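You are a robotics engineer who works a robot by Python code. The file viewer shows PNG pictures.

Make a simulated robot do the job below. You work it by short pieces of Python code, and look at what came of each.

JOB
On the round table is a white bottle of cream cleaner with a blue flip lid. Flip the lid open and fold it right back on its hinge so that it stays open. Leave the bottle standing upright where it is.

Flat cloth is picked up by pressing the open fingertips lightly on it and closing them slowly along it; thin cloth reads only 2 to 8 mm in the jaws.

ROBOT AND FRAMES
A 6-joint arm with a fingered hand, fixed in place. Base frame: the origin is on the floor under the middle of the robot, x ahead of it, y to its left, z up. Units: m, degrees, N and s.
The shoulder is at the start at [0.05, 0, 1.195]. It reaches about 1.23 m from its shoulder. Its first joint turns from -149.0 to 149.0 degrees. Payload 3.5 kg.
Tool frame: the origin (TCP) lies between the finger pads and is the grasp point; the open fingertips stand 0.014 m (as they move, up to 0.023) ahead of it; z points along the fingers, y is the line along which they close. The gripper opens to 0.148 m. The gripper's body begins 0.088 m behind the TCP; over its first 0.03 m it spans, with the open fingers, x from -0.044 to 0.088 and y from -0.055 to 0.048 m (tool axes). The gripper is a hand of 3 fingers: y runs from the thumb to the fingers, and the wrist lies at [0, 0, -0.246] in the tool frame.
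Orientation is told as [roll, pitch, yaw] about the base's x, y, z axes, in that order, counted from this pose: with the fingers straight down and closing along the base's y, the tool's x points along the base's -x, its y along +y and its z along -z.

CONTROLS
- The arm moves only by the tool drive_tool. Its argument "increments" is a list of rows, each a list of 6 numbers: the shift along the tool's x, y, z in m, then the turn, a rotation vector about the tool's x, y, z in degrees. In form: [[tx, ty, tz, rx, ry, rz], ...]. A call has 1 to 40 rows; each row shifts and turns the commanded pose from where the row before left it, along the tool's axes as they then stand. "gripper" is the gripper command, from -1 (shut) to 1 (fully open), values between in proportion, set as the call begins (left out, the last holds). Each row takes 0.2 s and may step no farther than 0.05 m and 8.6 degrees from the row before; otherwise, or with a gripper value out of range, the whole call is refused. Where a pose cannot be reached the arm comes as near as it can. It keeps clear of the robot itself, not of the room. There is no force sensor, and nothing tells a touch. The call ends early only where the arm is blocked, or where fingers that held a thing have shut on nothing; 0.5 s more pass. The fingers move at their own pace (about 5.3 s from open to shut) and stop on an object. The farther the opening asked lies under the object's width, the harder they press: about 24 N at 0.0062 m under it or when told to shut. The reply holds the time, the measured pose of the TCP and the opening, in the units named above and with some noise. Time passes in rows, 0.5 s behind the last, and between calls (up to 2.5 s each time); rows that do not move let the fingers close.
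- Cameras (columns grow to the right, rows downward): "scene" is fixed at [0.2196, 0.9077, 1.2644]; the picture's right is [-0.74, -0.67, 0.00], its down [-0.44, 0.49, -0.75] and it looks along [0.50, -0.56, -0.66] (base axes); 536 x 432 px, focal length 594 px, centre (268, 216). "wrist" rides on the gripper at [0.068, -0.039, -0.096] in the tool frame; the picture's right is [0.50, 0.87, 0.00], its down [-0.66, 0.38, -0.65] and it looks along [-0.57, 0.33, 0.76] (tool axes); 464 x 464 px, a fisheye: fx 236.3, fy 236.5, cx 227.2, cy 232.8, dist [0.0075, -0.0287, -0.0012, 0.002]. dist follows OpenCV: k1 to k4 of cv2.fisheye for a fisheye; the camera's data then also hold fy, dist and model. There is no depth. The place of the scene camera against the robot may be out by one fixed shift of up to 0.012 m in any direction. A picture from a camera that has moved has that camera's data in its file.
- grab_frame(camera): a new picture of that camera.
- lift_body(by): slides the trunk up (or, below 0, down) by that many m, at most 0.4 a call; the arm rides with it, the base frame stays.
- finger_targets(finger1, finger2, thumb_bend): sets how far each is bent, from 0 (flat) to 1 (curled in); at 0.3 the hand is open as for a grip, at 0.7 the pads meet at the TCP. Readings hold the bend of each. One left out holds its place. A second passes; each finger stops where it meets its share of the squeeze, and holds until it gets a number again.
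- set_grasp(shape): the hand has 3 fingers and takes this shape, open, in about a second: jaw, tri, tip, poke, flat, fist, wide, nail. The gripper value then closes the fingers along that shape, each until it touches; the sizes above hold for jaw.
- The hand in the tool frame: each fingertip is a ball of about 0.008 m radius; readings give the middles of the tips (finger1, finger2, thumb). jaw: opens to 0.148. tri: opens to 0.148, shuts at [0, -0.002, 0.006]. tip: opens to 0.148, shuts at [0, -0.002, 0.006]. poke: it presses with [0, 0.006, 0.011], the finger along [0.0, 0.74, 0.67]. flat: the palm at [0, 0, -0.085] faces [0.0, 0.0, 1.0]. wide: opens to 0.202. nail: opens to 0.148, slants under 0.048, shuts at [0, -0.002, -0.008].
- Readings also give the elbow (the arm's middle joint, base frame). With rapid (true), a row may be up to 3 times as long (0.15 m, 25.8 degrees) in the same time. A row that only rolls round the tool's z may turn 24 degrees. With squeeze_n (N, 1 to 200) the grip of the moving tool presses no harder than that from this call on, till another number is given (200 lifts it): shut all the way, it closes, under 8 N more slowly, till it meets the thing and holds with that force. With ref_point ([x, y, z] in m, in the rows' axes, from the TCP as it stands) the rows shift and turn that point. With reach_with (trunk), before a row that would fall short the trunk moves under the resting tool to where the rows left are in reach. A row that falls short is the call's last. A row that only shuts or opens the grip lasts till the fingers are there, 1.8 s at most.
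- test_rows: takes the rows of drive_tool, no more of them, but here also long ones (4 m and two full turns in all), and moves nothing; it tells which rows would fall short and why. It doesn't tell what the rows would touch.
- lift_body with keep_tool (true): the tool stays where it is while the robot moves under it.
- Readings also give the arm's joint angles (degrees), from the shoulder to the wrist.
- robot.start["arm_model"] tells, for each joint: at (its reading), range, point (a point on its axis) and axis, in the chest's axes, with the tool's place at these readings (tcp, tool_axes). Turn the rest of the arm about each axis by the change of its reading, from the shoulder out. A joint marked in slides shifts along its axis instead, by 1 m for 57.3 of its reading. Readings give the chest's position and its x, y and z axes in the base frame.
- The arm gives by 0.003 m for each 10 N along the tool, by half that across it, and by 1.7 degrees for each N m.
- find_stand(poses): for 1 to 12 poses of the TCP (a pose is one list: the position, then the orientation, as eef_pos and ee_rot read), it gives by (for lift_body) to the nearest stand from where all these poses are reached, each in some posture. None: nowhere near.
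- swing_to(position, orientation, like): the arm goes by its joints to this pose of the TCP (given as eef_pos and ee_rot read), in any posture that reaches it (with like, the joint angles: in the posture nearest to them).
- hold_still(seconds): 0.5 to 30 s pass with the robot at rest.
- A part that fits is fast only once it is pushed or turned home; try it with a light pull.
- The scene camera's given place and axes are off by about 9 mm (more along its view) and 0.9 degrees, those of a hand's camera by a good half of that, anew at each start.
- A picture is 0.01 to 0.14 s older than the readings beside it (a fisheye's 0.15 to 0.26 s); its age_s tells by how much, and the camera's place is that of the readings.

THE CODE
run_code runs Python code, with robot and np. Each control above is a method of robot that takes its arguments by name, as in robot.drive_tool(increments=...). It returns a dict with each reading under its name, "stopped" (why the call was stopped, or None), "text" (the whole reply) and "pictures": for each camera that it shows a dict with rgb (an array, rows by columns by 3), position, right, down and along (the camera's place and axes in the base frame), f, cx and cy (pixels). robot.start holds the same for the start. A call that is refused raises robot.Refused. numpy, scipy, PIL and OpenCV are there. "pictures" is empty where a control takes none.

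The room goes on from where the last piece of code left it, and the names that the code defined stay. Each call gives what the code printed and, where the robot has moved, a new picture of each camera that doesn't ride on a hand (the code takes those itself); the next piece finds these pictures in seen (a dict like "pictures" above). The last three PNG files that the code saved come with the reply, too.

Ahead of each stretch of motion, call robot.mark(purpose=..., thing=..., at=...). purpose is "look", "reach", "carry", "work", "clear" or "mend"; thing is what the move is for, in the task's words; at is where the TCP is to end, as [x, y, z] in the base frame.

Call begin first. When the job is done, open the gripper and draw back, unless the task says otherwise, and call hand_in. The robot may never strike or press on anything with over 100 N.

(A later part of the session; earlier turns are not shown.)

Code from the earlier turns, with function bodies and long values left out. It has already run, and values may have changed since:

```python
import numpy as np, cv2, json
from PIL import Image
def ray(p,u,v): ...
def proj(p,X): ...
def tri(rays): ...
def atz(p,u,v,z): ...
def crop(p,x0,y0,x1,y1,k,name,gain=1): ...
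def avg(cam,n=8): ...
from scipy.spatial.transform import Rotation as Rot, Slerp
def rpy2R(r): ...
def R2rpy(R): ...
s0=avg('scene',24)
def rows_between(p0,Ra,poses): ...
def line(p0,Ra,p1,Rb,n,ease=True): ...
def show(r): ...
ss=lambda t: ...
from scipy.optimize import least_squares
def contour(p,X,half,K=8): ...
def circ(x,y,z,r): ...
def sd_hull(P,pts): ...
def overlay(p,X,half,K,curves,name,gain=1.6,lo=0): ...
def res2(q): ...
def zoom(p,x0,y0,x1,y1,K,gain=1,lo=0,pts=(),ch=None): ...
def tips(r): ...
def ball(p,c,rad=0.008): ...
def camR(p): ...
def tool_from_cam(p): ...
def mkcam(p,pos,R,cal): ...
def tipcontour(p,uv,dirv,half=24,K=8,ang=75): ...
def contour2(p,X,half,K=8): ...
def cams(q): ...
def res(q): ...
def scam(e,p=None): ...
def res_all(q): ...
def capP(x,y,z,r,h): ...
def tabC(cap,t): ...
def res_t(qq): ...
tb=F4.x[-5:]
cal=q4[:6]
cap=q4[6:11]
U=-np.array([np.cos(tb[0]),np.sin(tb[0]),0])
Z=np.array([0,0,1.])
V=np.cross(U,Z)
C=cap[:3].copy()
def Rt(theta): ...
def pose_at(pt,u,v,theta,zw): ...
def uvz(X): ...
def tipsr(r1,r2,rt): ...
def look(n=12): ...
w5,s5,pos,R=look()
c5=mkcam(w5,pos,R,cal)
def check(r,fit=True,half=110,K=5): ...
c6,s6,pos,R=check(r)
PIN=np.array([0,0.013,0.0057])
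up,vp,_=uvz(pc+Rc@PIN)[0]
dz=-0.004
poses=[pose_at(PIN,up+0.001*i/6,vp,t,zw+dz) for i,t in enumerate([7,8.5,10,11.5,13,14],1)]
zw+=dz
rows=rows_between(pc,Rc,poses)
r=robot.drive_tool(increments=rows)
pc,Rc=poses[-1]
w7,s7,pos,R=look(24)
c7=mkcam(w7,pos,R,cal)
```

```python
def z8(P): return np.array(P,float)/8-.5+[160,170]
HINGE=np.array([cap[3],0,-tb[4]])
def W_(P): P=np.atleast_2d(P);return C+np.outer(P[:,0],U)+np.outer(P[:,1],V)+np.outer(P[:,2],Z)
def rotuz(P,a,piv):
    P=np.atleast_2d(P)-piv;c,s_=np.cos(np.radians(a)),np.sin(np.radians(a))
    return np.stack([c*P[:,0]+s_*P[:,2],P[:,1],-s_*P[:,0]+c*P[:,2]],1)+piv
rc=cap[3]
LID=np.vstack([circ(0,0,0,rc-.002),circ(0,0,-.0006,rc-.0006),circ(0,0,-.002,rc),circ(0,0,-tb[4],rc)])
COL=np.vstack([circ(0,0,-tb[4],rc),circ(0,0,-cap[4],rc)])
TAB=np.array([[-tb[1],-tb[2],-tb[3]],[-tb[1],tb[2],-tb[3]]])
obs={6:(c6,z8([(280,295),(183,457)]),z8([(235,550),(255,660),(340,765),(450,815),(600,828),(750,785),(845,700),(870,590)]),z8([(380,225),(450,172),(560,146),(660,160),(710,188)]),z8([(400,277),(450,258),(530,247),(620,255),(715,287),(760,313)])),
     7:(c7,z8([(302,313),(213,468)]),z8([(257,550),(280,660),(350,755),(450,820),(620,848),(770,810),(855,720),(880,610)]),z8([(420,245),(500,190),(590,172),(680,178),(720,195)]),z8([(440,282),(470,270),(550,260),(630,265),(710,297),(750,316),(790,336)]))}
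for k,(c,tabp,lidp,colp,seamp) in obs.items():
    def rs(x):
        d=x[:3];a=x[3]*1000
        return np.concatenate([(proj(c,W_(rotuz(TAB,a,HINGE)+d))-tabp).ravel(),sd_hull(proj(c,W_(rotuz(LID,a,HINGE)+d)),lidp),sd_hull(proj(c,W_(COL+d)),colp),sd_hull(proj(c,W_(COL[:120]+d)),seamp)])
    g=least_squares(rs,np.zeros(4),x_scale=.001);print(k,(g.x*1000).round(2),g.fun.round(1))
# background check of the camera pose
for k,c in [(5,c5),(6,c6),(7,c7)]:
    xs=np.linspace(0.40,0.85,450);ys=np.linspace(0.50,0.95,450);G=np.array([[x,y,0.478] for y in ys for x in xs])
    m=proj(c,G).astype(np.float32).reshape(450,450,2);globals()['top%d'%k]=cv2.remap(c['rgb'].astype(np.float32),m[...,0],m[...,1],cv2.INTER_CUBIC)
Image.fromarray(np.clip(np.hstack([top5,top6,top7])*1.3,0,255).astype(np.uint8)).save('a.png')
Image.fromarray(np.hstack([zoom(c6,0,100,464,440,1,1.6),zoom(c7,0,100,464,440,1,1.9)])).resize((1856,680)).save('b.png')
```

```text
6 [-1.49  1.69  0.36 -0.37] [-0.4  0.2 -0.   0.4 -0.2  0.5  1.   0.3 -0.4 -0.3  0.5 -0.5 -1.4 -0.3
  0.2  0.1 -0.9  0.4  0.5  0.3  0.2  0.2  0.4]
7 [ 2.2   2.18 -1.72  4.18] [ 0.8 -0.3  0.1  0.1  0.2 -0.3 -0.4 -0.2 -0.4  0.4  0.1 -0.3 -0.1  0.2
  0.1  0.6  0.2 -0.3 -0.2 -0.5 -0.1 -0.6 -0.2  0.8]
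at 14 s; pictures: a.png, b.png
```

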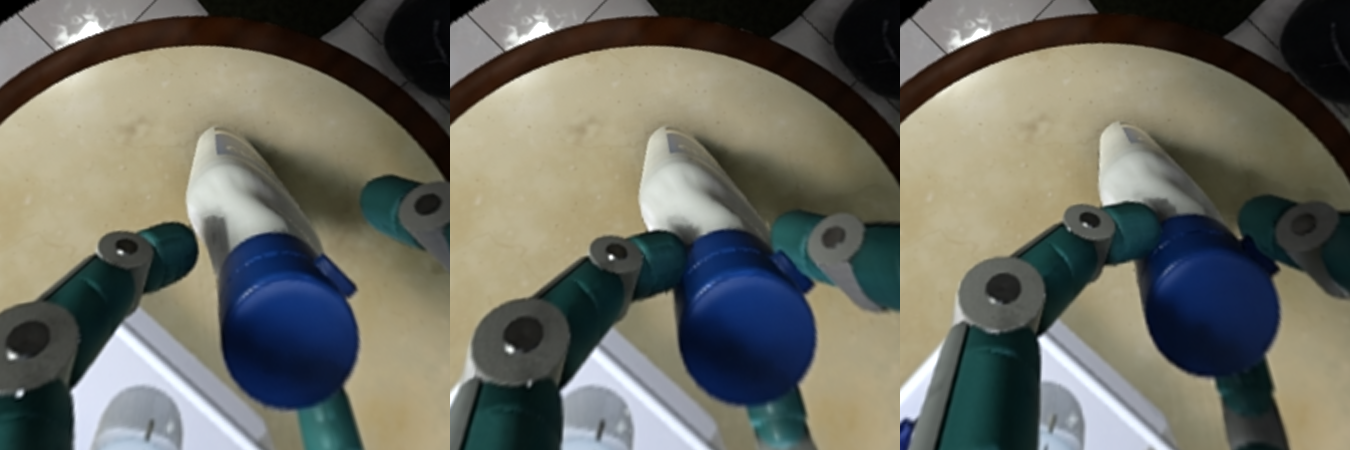

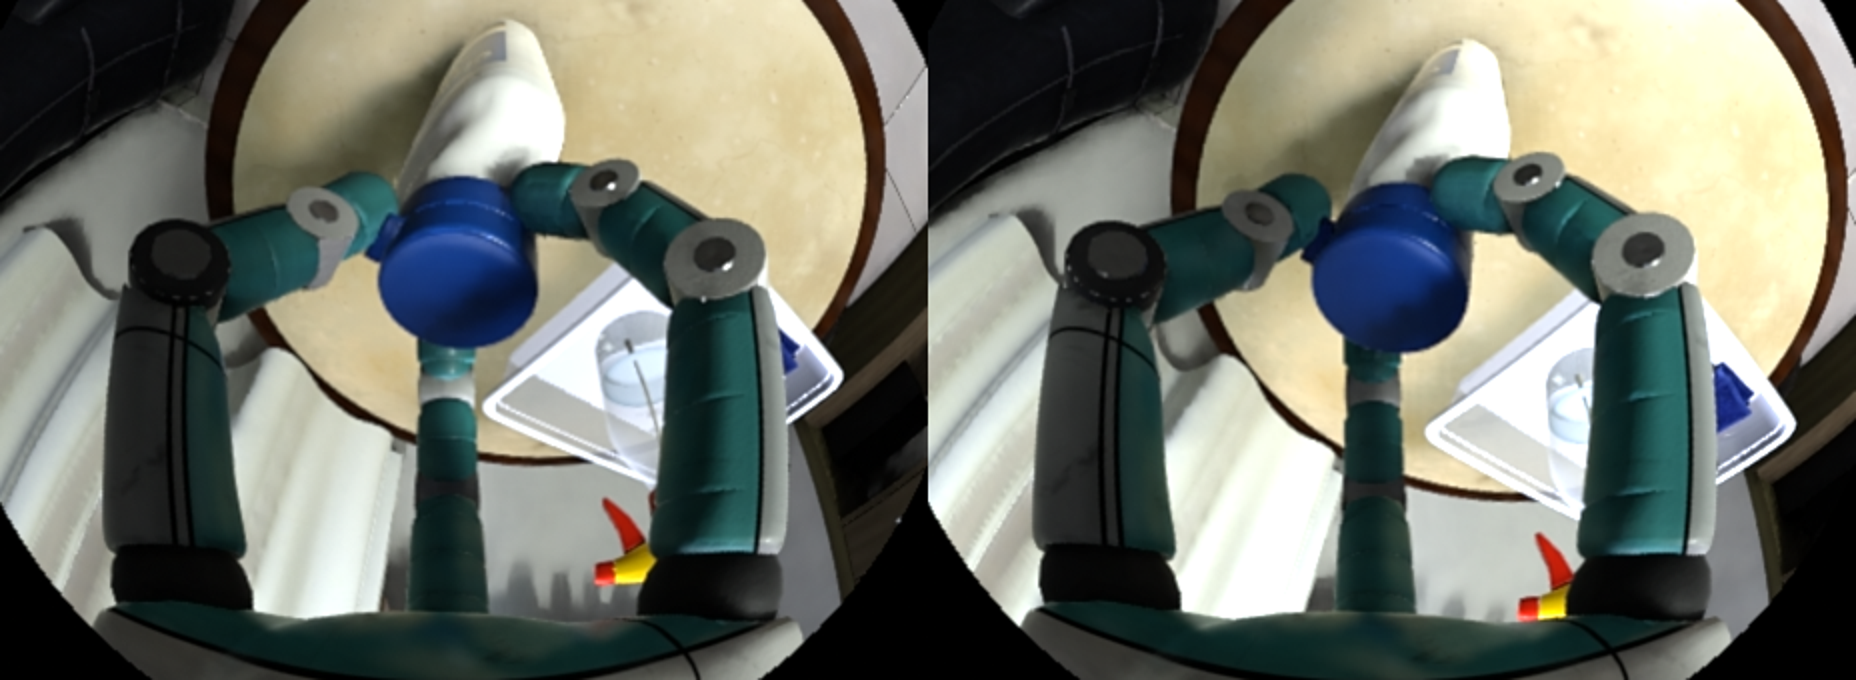

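```python
r=robot.hold_still(seconds=0.5);print(r['text'])
c8,s8,pos,R=check(r,fit=False)
Image.fromarray(zoom(c8,160,170,310,290,8,2.6)).save('b.png')
```

```text
t: 14.4
eef_pos: [0.6326, 0.654, 0.6927]
ee_rot: [-14.1, 0.0, 46.1]
width: 0.0351
shape: fingers
bend: [0.57, 0.59, 0.62]
fingertips: [[0.0237, 0.0212, 0.0083], [-0.0235, 0.014, 0.007], [-0.0001, -0.0226, 0.006]]
joint angles: [-52.3, 0.0, 12.7, 12.5, -14.1, -91.5, -84.0]
elbow: [0.528, 0.6185, 0.9336]
trunk travel left (down, up): [-0.446, 0.524]
chest position: [0.0001, 0.0001, 0.9306]
chest axes: [[1.0, -0.0001, -0.0001], [0.0001, 1.0, -0.0003], [0.0001, 0.0003, 1.0]]
tcp [0.6329 0.6551 0.6948] [-14.07   0.08  46.09]
tips [[ 0.0157 -0.0247 -0.02  ]
 [ 0.009   0.0225 -0.017 ]
 [-0.0262 -0.0008 -0.0071]]
at 14 s; pictures: scene, a.png, c.png, b.png
```

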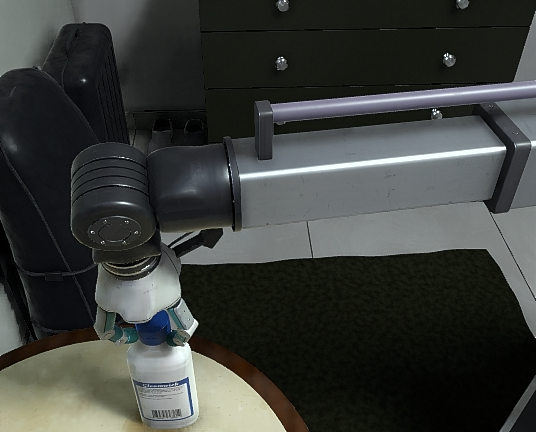

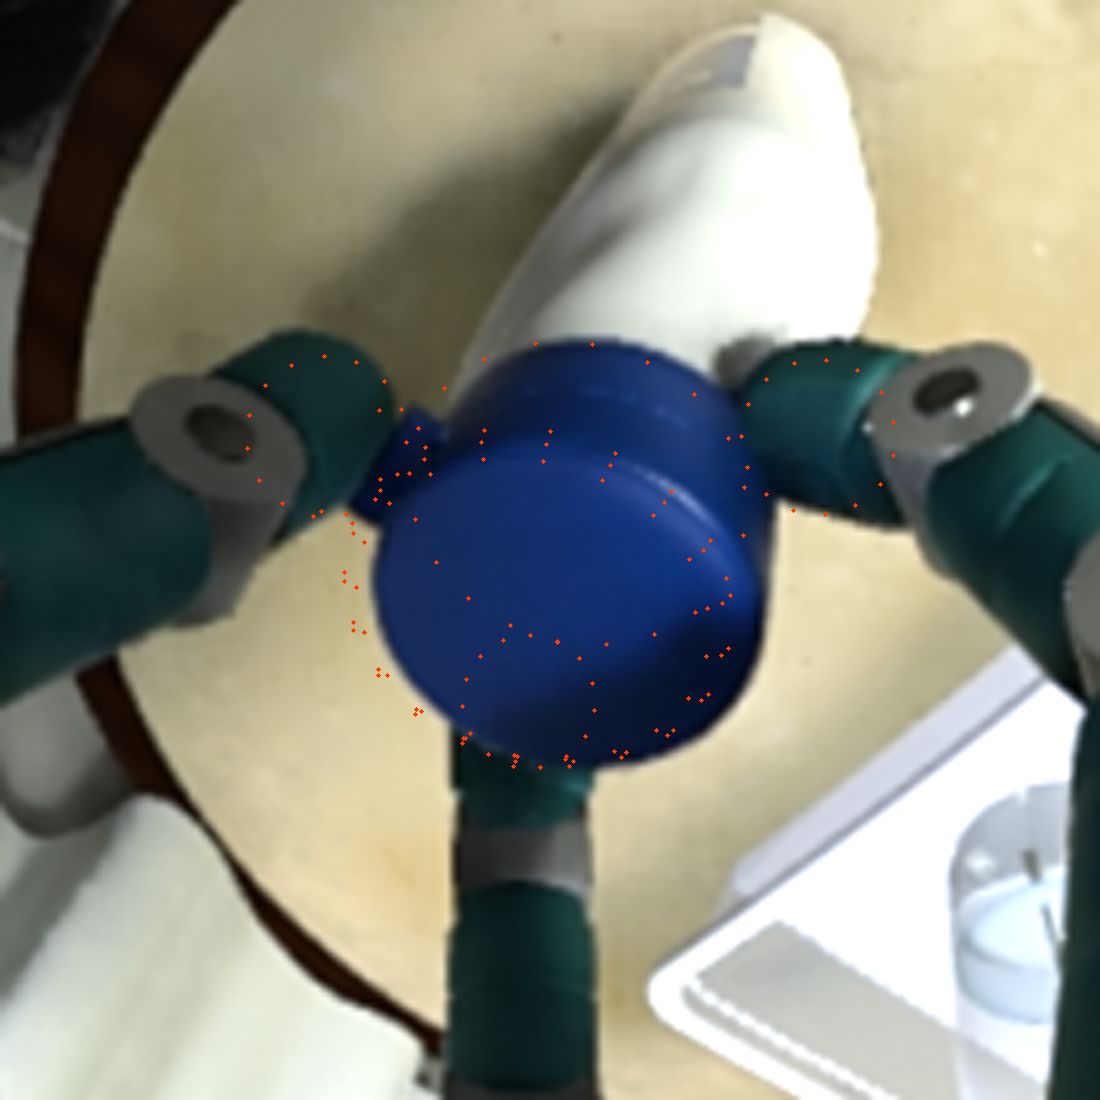

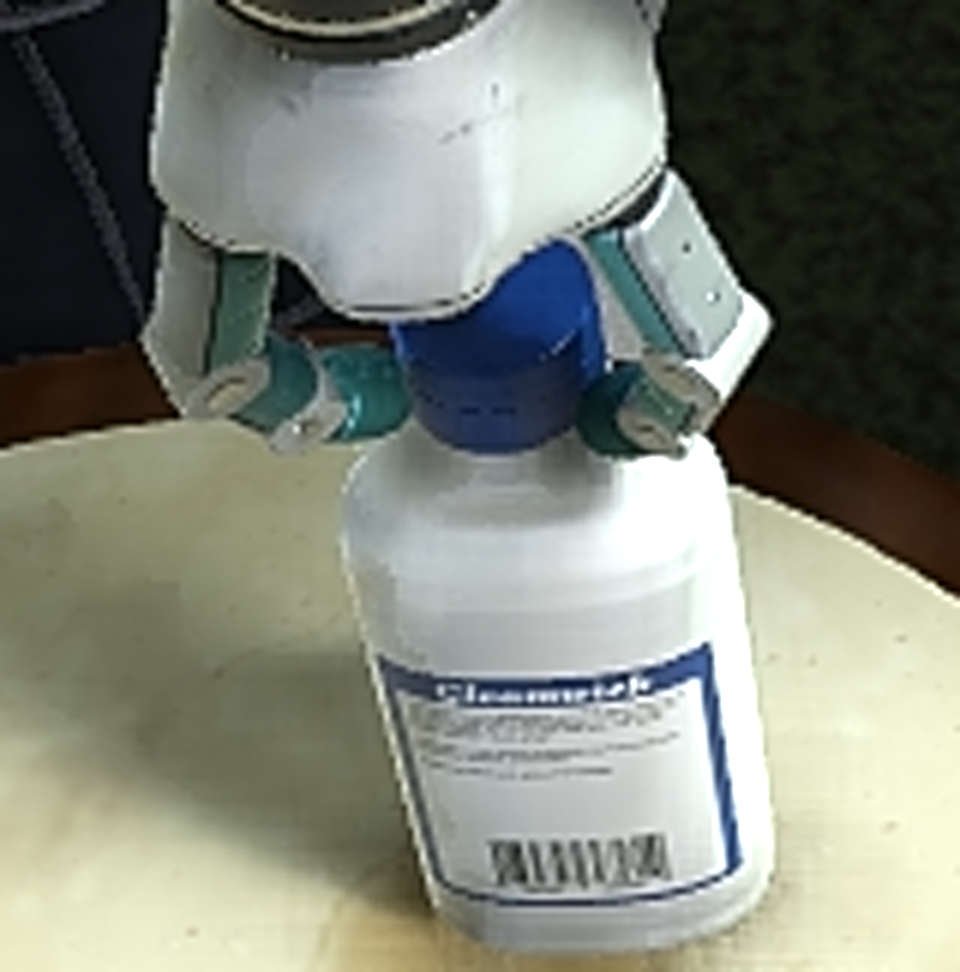

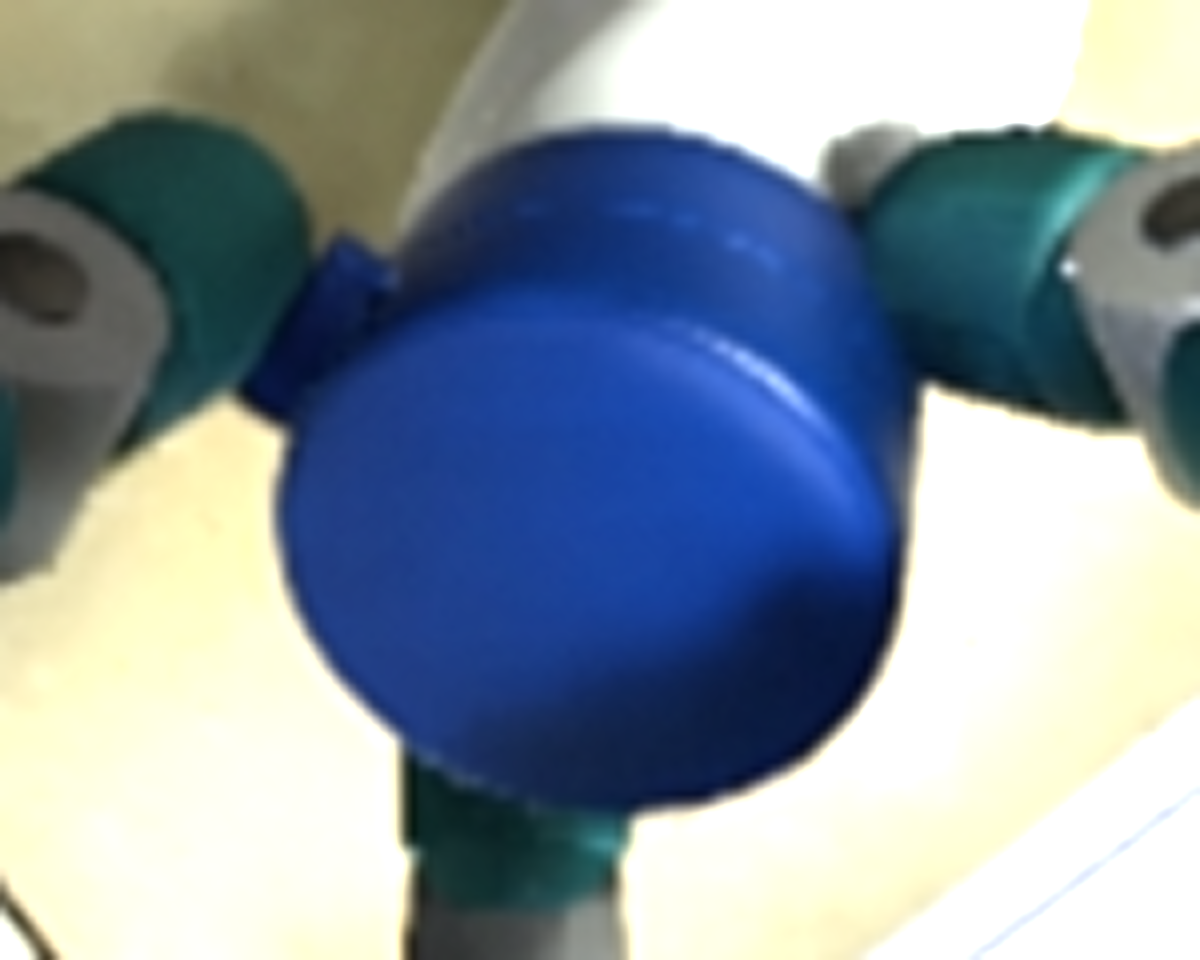

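```python
CEN=np.array([0,0,0.006])
u_now=uvz(pc+Rc@CEN)[0,0];print(u_now)
poses=[(pc,Rc)]*2
n=8
for i in range(1,n+1):
    a=ss(i/n);poses.append(pose_at(CEN,u_now+(-0.002-u_now)*a,0.0005*a,14-22*a,zw))
rows=rows_between(pc,Rc,poses)
t=robot.test_rows(increments=rows)['text'];print(t)
if t.startswith('every'):
    robot.mark(purpose='mend',thing='blue flip lid: new grip after the thumb slid off its tab',at=poses[-1][0].tolist())
    r=robot.drive_tool(increments=rows,gripper=-0.2);print(r['text'])
    pc,Rc=poses[-1]
    c9,s9,pos,R=check(r)
```

```text
-0.004344106262024031
every row is in reach
fingertips at the last pose, as now bent (base frame): [[0.6, 0.653, 0.681], [0.638, 0.682, 0.682], [0.648, 0.64, 0.677]]
t: 18.4
eef_pos: [0.6319, 0.6556, 0.6881]
ee_rot: [7.9, -0.1, 46.0]
width: 0.0603
shape: jaw
bend: [0.54, 0.54, 0.53]
fingertips: [[0.0339, 0.018, 0.0063], [-0.0328, 0.0191, 0.0057], [-0.0006, -0.0376, 0.006]]
joint angles: [-46.1, 0.0, 12.6, 12.4, 8.0, -89.9, -89.9]
elbow: [0.587, 0.5606, 0.9316]
joints allow a turn about the tool's z of: [260.0, -80.0]
trunk travel left (down, up): [-0.446, 0.524]
chest position: [0.0, 0.0001, 0.9303]
chest axes: [[1.0, 0.0, 0.0], [0.0, 1.0, -0.0002], [0.0, 0.0002, 1.0]]
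tcp [0.634  0.657  0.6876] [ 7.93 -0.1  46.01]
cap shift [[ 0.0017 -0.0005 -0.0007]]
tips [[ 0.0147 -0.0322 -0.017 ]
 [ 0.0156  0.0345 -0.0161]
 [-0.0405  0.0023 -0.0243]]
at 18 s; pictures: scene, a.png, c.png
```

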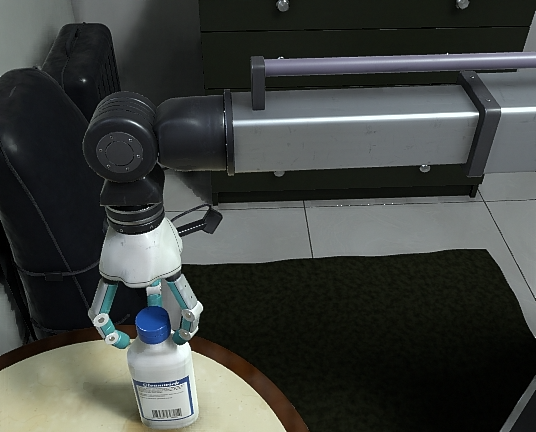

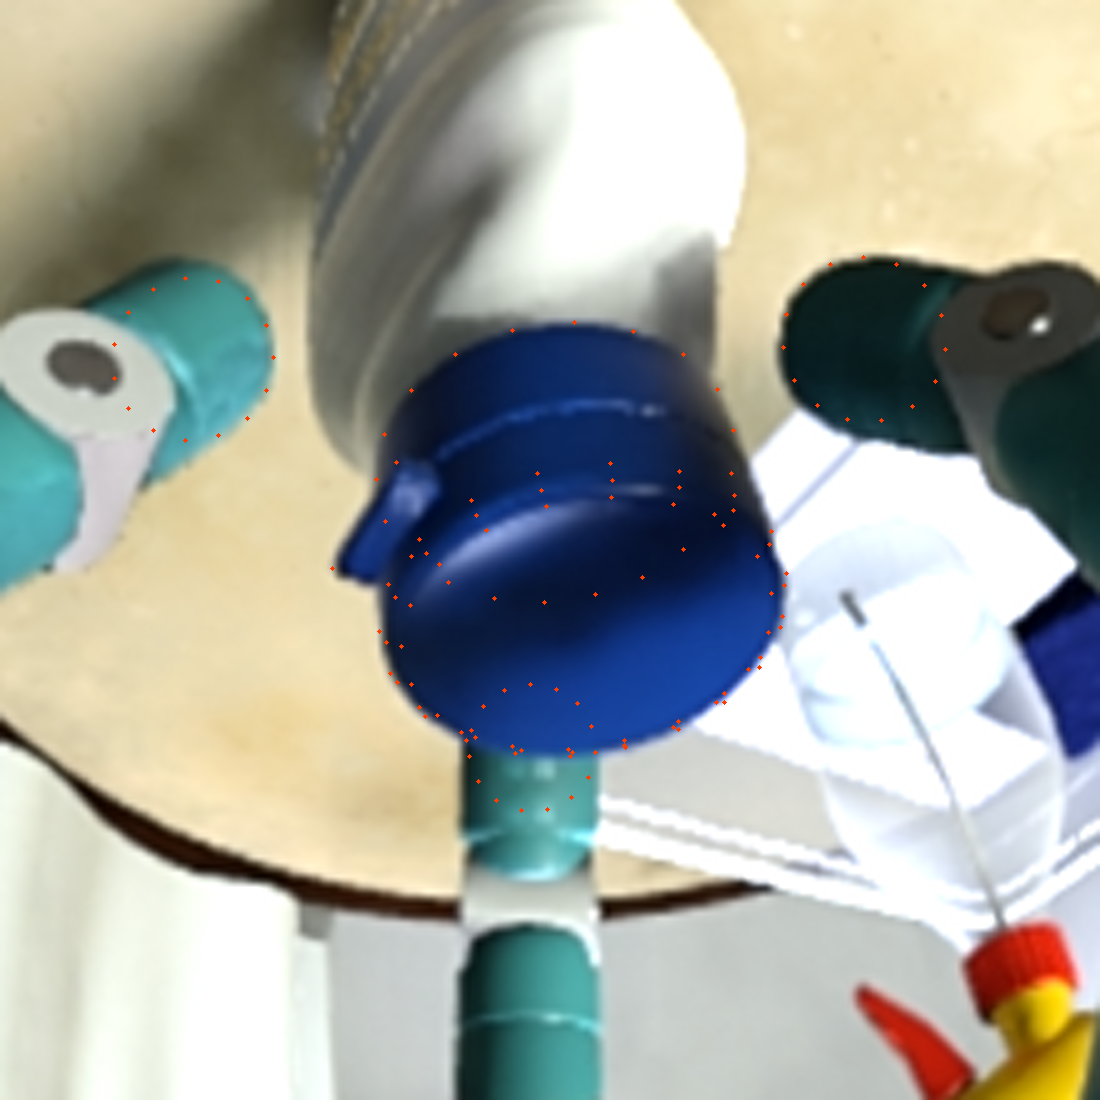

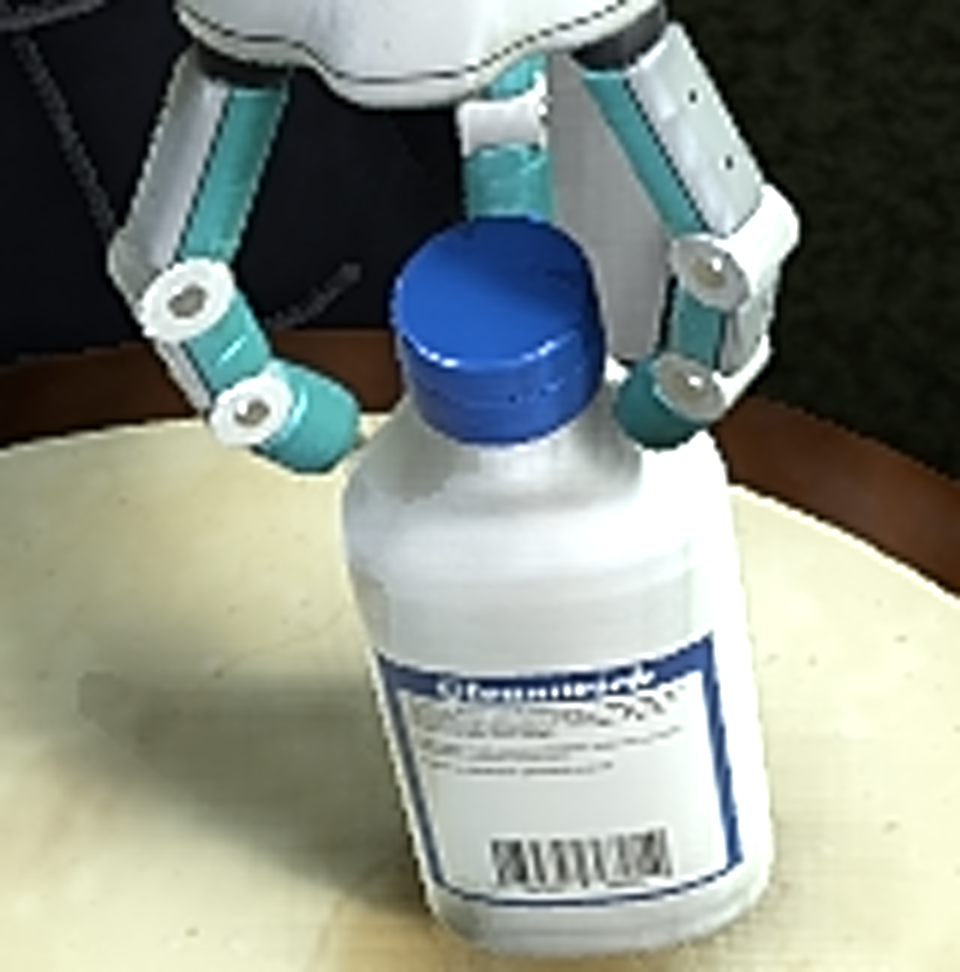

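```python
w9,s9,pos9,R9=look(20);c9=mkcam(w9,pos9,R9,cal)
o=proj(c9,C-[0,0,0.012])[0].astype(int)-110
z5=lambda P:np.array(P,float)/5-.5+o
tabp=z5([(398,464),(337,573)])
lidp=z5([(381,620),(392,675),(440,722),(560,755),(660,738),(740,685),(782,590),(768,530)])
colp=z5([(400,405),(455,356),(520,330),(580,322),(640,332),(685,355),(718,392)])
seamp=z5([(445,450),(490,425),(540,411),(600,405),(650,411)])
def twist(P,a): return P@Rot.from_euler('z',a,degrees=True).as_matrix().T
def rs(x):
    d=x[:3];a=x[3]*1000
    return np.concatenate([(proj(c9,W_(twist(TAB,a)+d))-tabp).ravel(),sd_hull(proj(c9,W_(LID+d)),lidp),sd_hull(proj(c9,W_(COL+d)),colp),sd_hull(proj(c9,W_(COL[:120]+d)),seamp)])
g=least_squares(rs,np.zeros(4),x_scale=.001);print((g.x*1000).round(2),g.fun.round(1))
d9=g.x[:3]
print('closed tips vs cap',(uvz(pos9+tipsr(.0283,.0283,.0283)@R9.T)-d9).round(4))
print('centre vs cap',(uvz(pos9+R9@CEN)-d9).round(4),'commanded',uvz(pc+Rc@CEN).round(4))
print('tab mid',twist(TAB,g.x[3]*1000).mean(0))
# thumb joint discs in the tool frame
tcam=mkcam(w9,np.zeros(3),np.eye(3),cal)
for nm,uv in [('distal b.54',z5([(83,370)])[0]),('distal b.62',(162,205)),('mid b.62',(89,229)),('distal b.3',(69,166.5)),('mid b.3',(52,225))]:
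    o_,d_=ray(tcam,*uv)
    print(nm,[(o_+d_*(x-o_[0])/d_[0]).round(4) for x in (0.0105,0.012)])
```

```text
[ 2.11 -0.04 -1.47 -0.81] [-0.5  0.  -0.6 -0.6 -0.1  0.4 -0.3  0.2  0.6 -0.  -0.7 -0.7  0.2  0.
 -0.1  0.3  0.4  0.4  0.2  0.4  0.3 -0.1 -0.1 -0.1]
closed tips vs cap [[ 0.0105 -0.0233 -0.0165]
 [ 0.0104  0.0257 -0.0164]
 [-0.0316  0.0012 -0.0223]]
centre vs cap [[-0.0036  0.0012 -0.0184]] commanded [[-0.002   0.0005 -0.0199]]
tab mid [-0.02295484  0.0003232  -0.00659772]
distal b.54 [array([ 0.0105, -0.0448, -0.0178]), array([ 0.012 , -0.0446, -0.0198])]
distal b.62 [array([ 0.0105, -0.0337, -0.0163]), array([ 0.012 , -0.0337, -0.0184])]
mid b.62 [array([ 0.0105, -0.0526, -0.0427]), array([ 0.012 , -0.0521, -0.044 ])]
distal b.3 [array([ 0.0105, -0.0753, -0.0181]), array([ 0.012 , -0.0743, -0.0201])]
mid b.3 [array([ 0.0105, -0.0637, -0.0476]), array([ 0.012 , -0.063 , -0.0488])]
at 18 s; pictures: none, as the robot has not moved
```

```python
dz=0.0115
p1,R1=pose_at(CEN,-0.0005,-0.0003,-8,zw+dz)
robot.mark(purpose='reach',thing='blue flip lid',at=p1.tolist())
r=robot.lift_body(by=dz);show(r)
zw+=dz;pc=pc+[0,0,dz]
rows=rows_between(pc,Rc,[(p1,R1)]*3)
r=robot.drive_tool(increments=rows,gripper=-0.6);print(r['text'])
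pc,Rc=p1,R1
c10,s10,pos,R=check(r)
Image.fromarray(zoom(c10,160,150,310,270,8,2.2)).save('b.png')
```

```text
{'stopped': None, 't': 19.2, 'eef_pos': [0.6325, 0.6564, 0.6982], 'ee_rot': [7.9, -0.1, 46.0], 'width': 0.0603, 'bend': [0.54, 0.54, 0.53], 'fingertips': [[0.0339, 0.018, 0.0063], [-0.0328, 0.0191, 0.0057], [-0.0006, -0.0376, 0.006]], 'joint angles': [-46.1, 0.0, 12.6, 12.4, 8.0, -89.9, -89.9], 'chest position': [-0.0005, 0.0006, 0.9418]}
t: 20.3
eef_pos: [0.6311, 0.6563, 0.6986]
ee_rot: [7.9, 0.0, 46.0]
width: 0.0366
shape: jaw
bend: [0.6, 0.61, 0.6]
fingertips: [[0.0234, 0.0129, 0.0067], [-0.0229, 0.0125, 0.0061], [-0.0003, -0.0261, 0.0057]]
joint angles: [-46.2, 0.0, 12.6, 12.4, 8.1, -89.9, -89.8]
elbow: [0.5861, 0.5603, 0.9432]
joints allow a turn about the tool's z of: [260.0, -80.0]
trunk travel left (down, up): [-0.457, 0.513]
chest position: [0.0002, -0.0006, 0.9431]
chest axes: [[1.0, 0.0001, -0.0002], [-0.0001, 1.0, -0.0004], [0.0002, 0.0004, 1.0]]
tcp [0.6324 0.6563 0.6993] [8.000e+00 1.000e-02 4.608e+01]
cap shift [[ 0.001  -0.0008 -0.0006]]
tips [[ 0.0111 -0.023  -0.0065]
 [ 0.0106  0.0233 -0.0059]
 [-0.0277  0.0007 -0.0109]]
at 20 s; pictures: scene, a.png, c.png, b.png
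```

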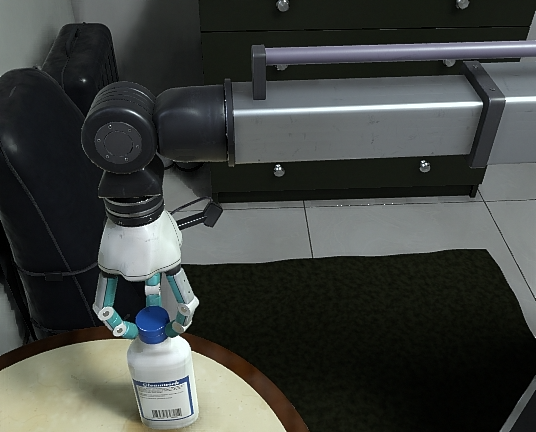

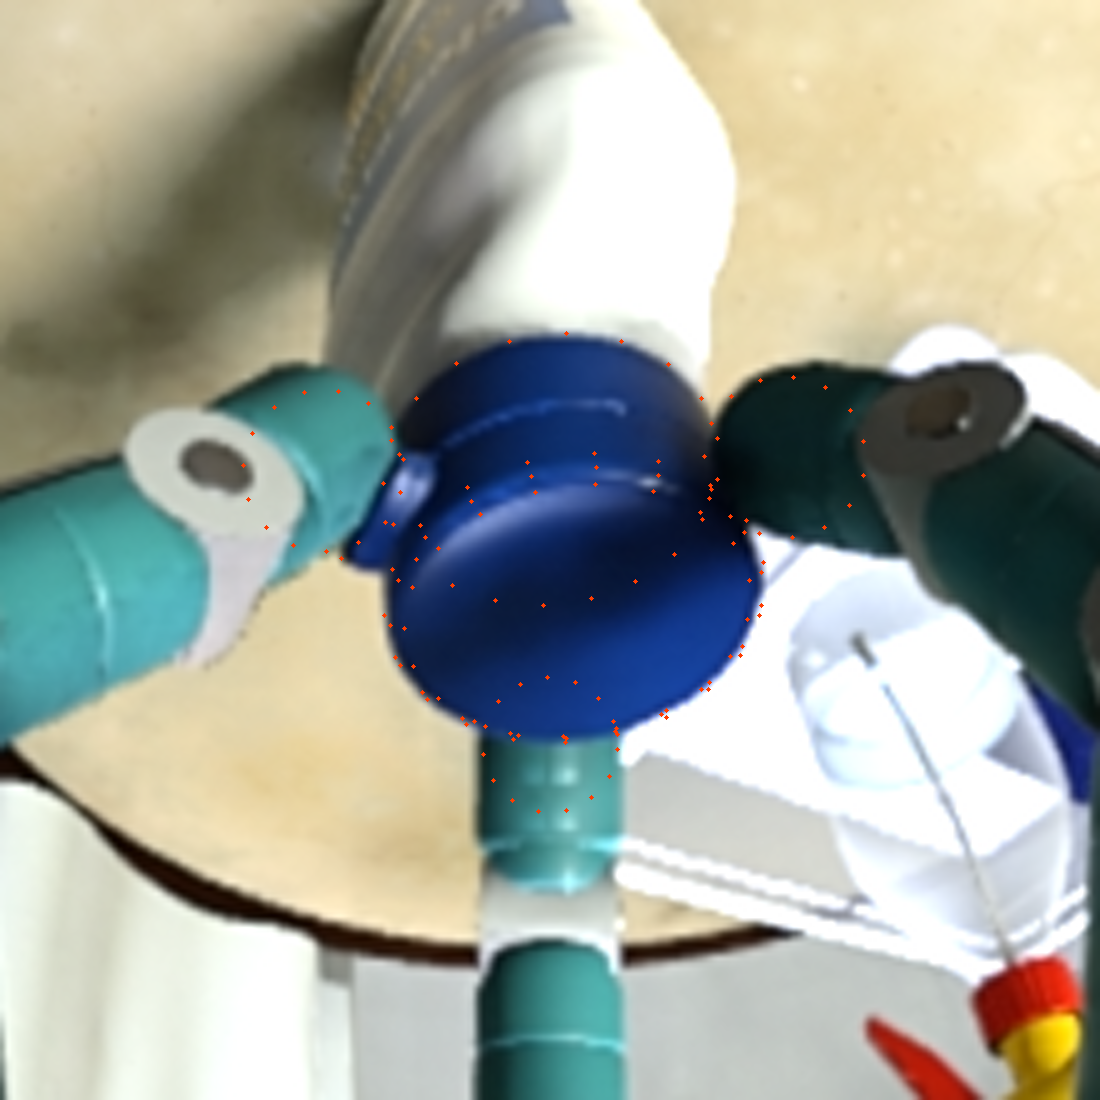

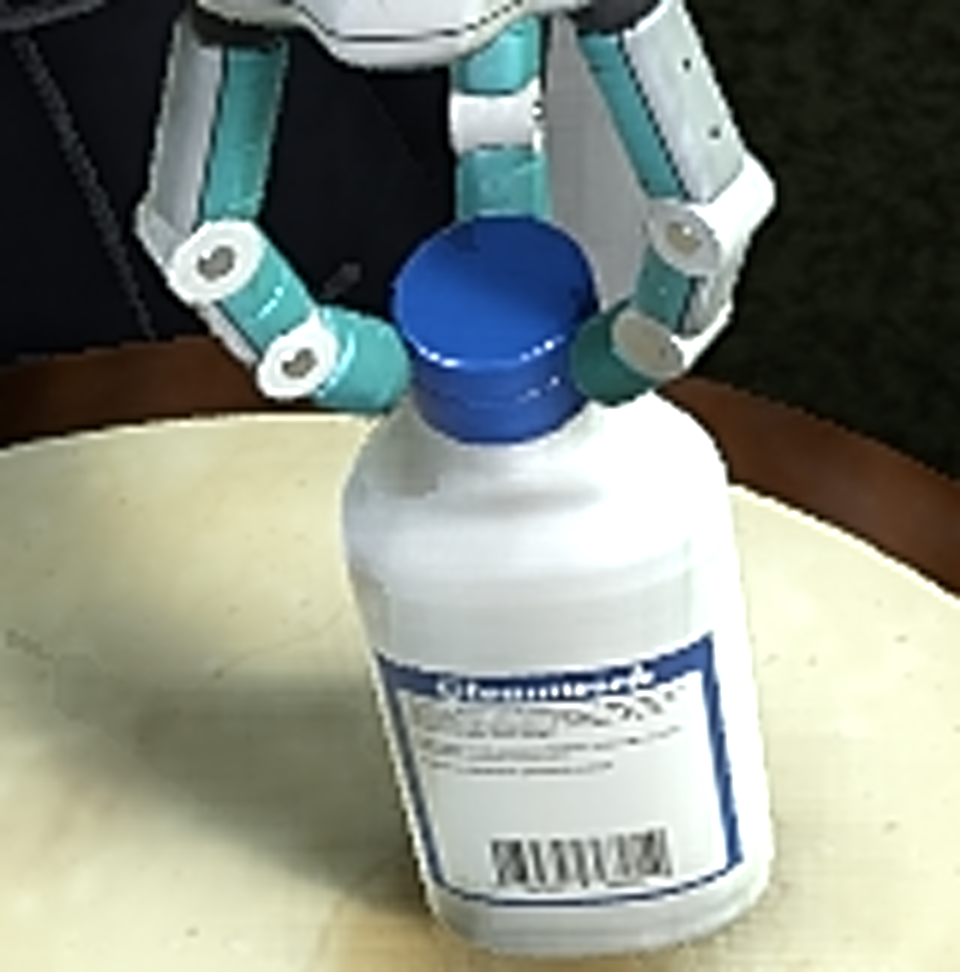

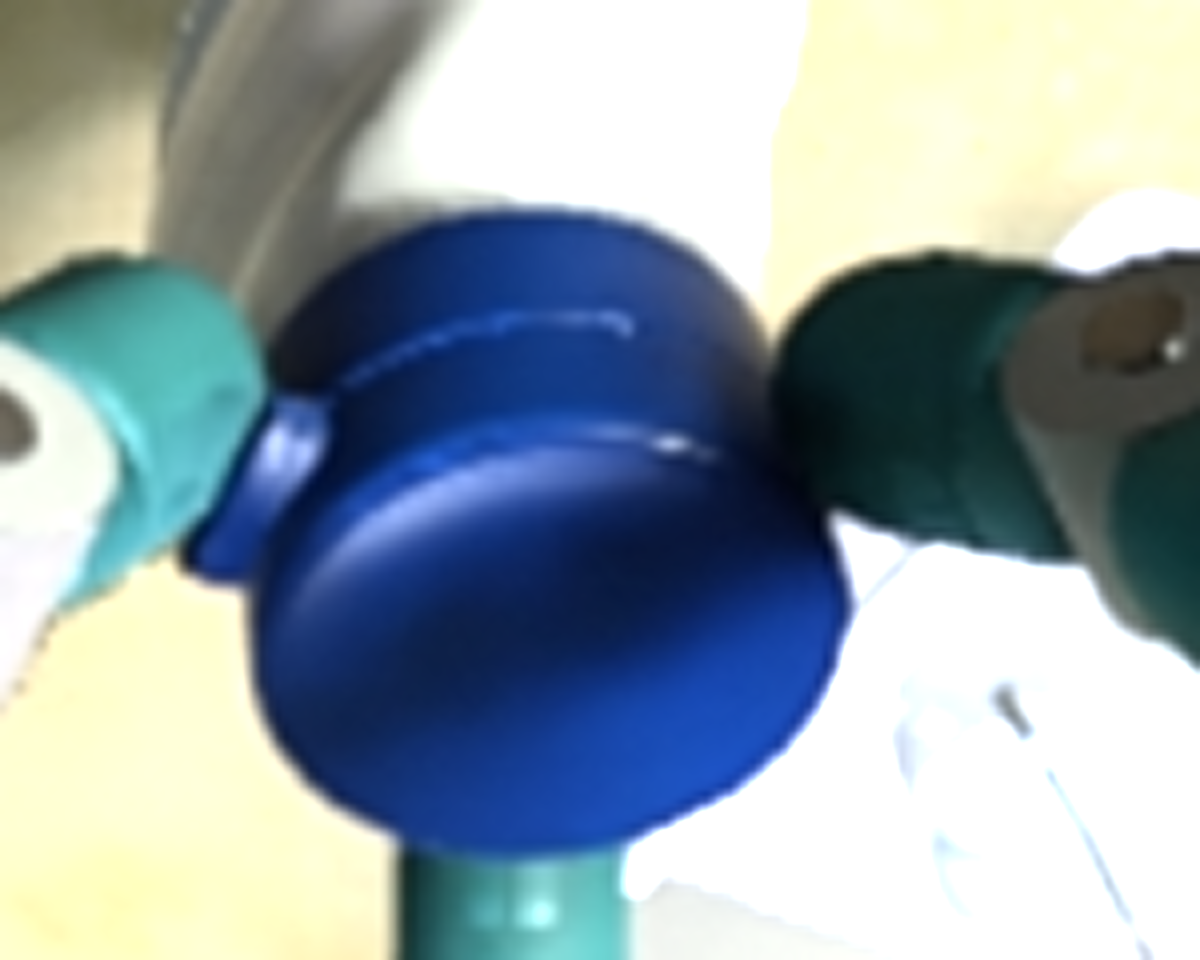

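```python
HW=W_(HINGE+[0.0015,-0.0003,0])[0]
HT=Rc.T@(HW-pc);uh,vh,_=uvz(HW)[0];print(HT)
poses=[(pc,Rc)]*2+[pose_at(HT,uh,vh,t,zw) for t in [-7,-5.5,-4,-2,0,2,4,5.5,7,8]]
print([round(uvz(p+R@HT)[0,2],4) for p,R in poses])
rows=rows_between(pc,Rc,poses)
robot.mark(purpose='work',thing='pry the blue flip lid open about its hinge',at=poses[-1][0].tolist())
r=robot.drive_tool(increments=rows,gripper=-0.64);print(r['text'])
pc,Rc=poses[-1]
c11,s11,pos,R=check(r,fit=False)
Image.fromarray(zoom(c11,160,150,310,280,8,2.4)).save('b.png')
```

```text
[7.69485943e-17 2.10266037e-02 1.08456876e-02]
[np.float64(-0.0103), np.float64(-0.0103), np.float64(-0.0113), np.float64(-0.0125), np.float64(-0.0136), np.float64(-0.0148), np.float64(-0.0157), np.float64(-0.0163), np.float64(-0.0166), np.float64(-0.0166), np.float64(-0.0164), np.float64(-0.0162)]
t: 23.2
eef_pos: [0.6292, 0.6562, 0.6999]
ee_rot: [-8.2, -0.1, 46.2]
width: 0.036
shape: jaw
bend: [0.62, 0.63, 0.61]
fingertips: [[0.0204, 0.0116, 0.0044], [-0.0216, 0.0097, 0.0042], [-0.0002, -0.0191, 0.003]]
joint angles: [-50.9, 0.0, 12.7, 12.5, -8.2, -90.6, -85.4]
elbow: [0.5387, 0.6024, 0.9428]
joints allow a turn about the tool's z of: [250.0, -80.0]
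trunk travel left (down, up): [-0.457, 0.513]
chest position: [-0.0, -0.001, 0.9427]
chest axes: [[1.0, -0.0003, 0.0002], [0.0003, 1.0, 0.0001], [-0.0002, -0.0001, 1.0]]
tcp [0.6305 0.6582 0.7007] [-8.200e+00 -1.000e-02  4.617e+01]
tips [[ 0.0118 -0.0208 -0.0069]
 [ 0.0101  0.0212 -0.0064]
 [-0.0183 -0.0001 -0.0011]]
at 23 s; pictures: scene, a.png, c.png, b.png
```

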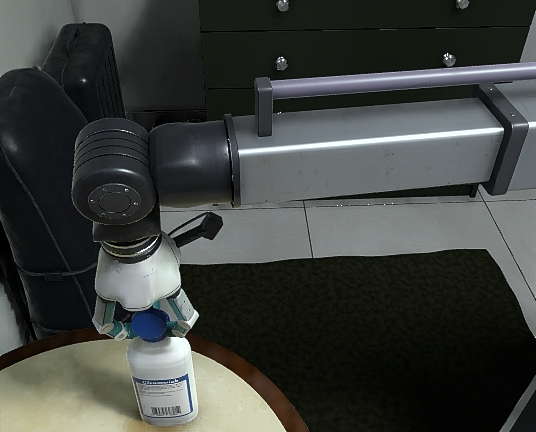

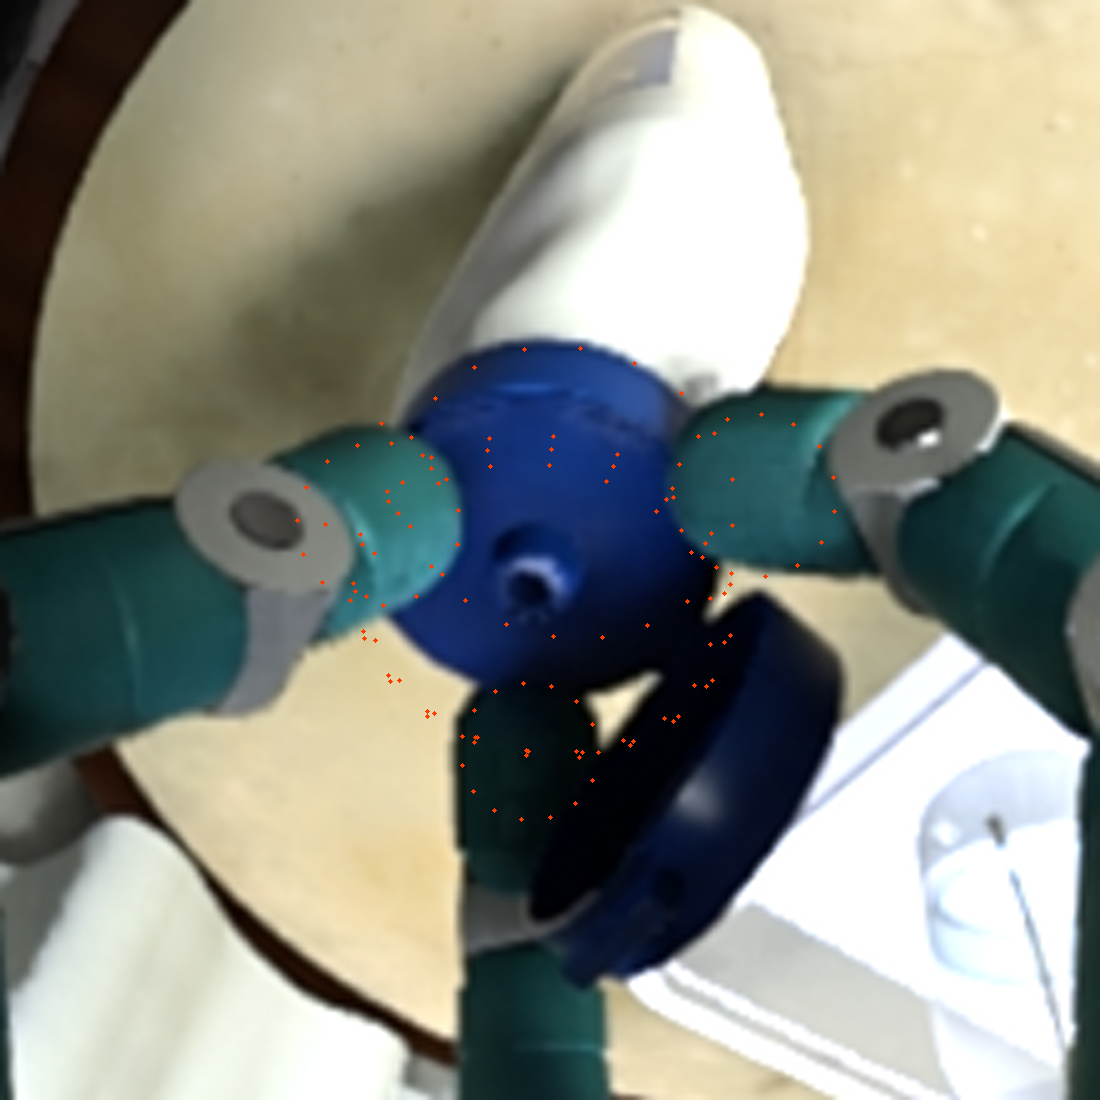

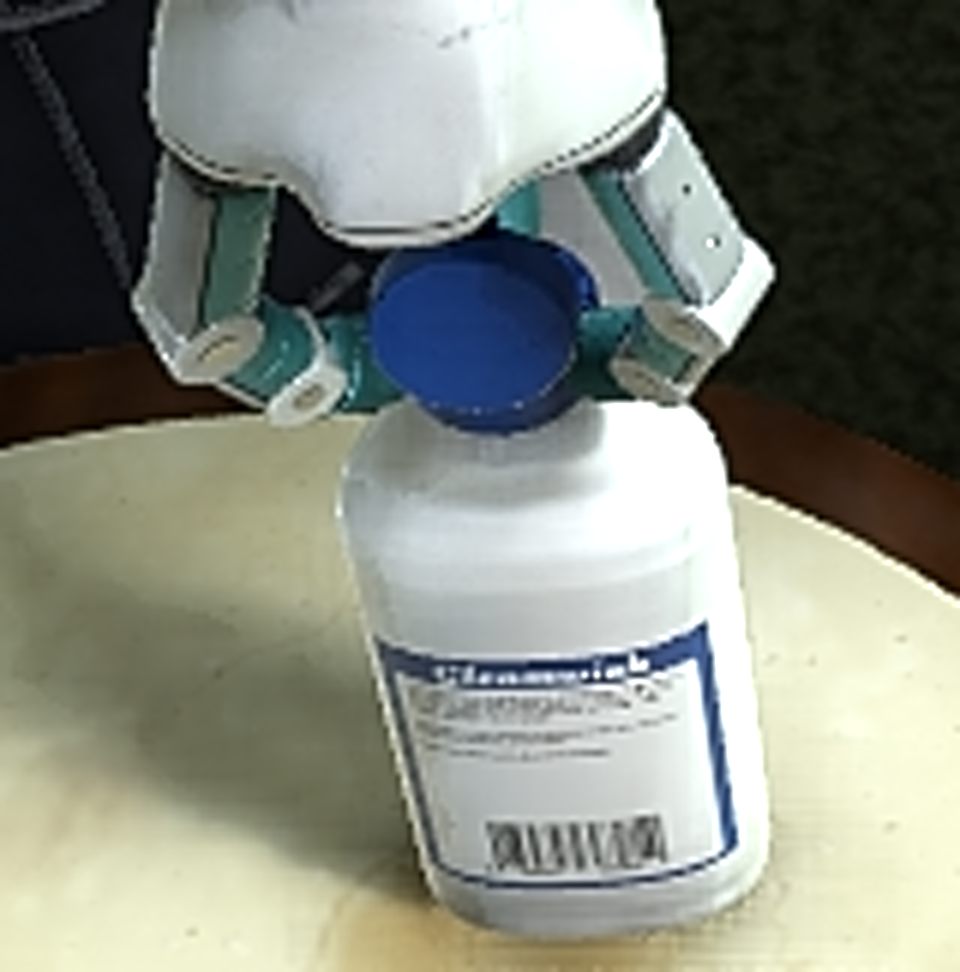

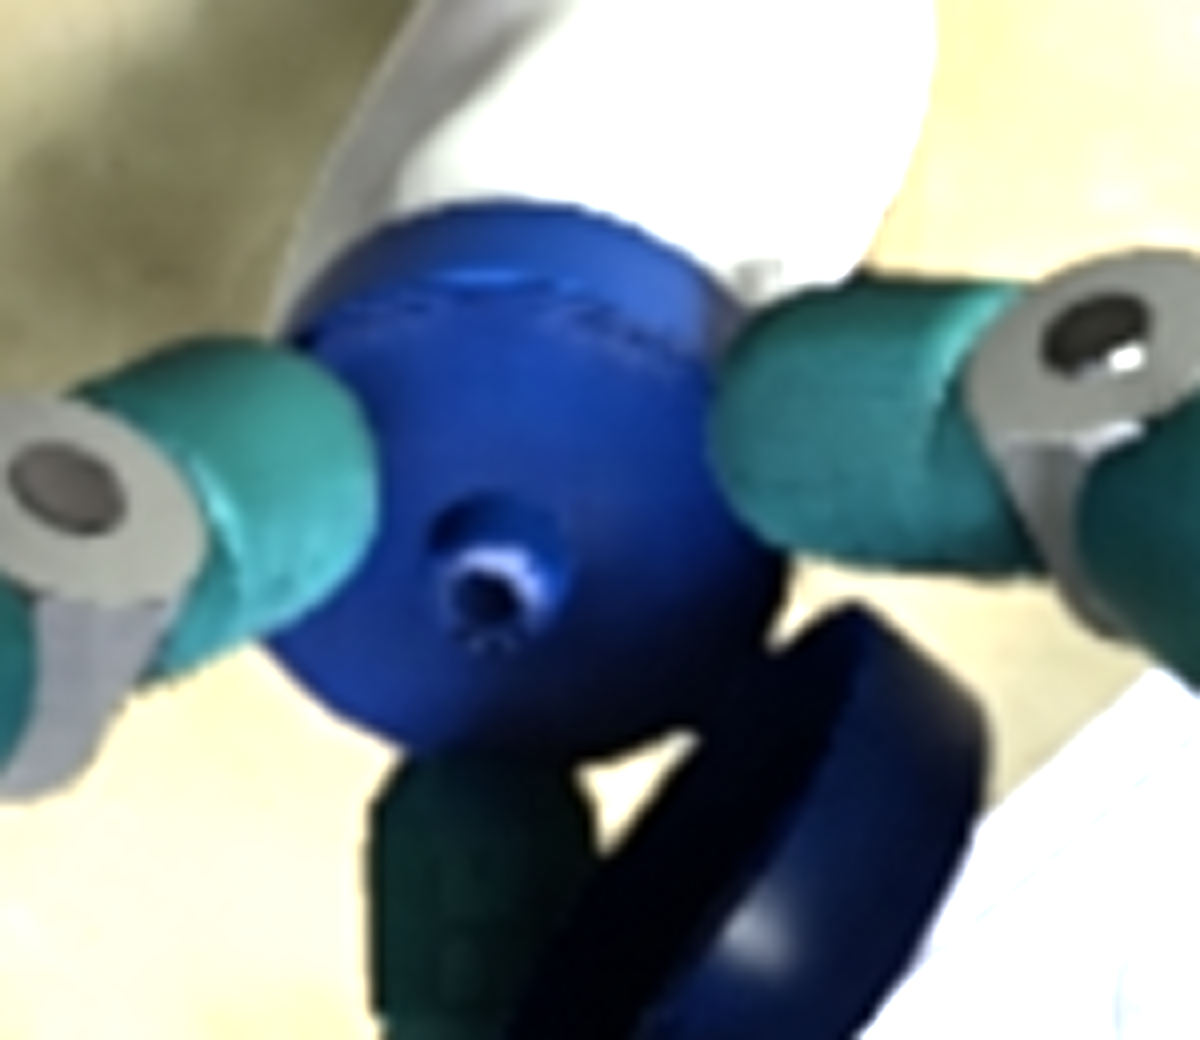

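```python
w11,s11,pos11,R11=look(24);c11=mkcam(w11,pos11,R11,cal);print(pos11,R2rpy(R11))
a=zoom(c11,180,165,305,315,7,1.0).astype(float)
Image.fromarray(np.clip(255*(a/140)**0.55,0,255).astype(np.uint8)).save('a.png')
Image.fromarray(np.hstack([zoom(p,110,295,210,432,6,1.2) for p in (s0,s11)])).save('c.png')
```

```text
[0.63049136 0.65815226 0.70070061] [-8.20102633e+00 -9.03900009e-03  4.61695979e+01]
at 23 s; pictures: a.png, c.png
```

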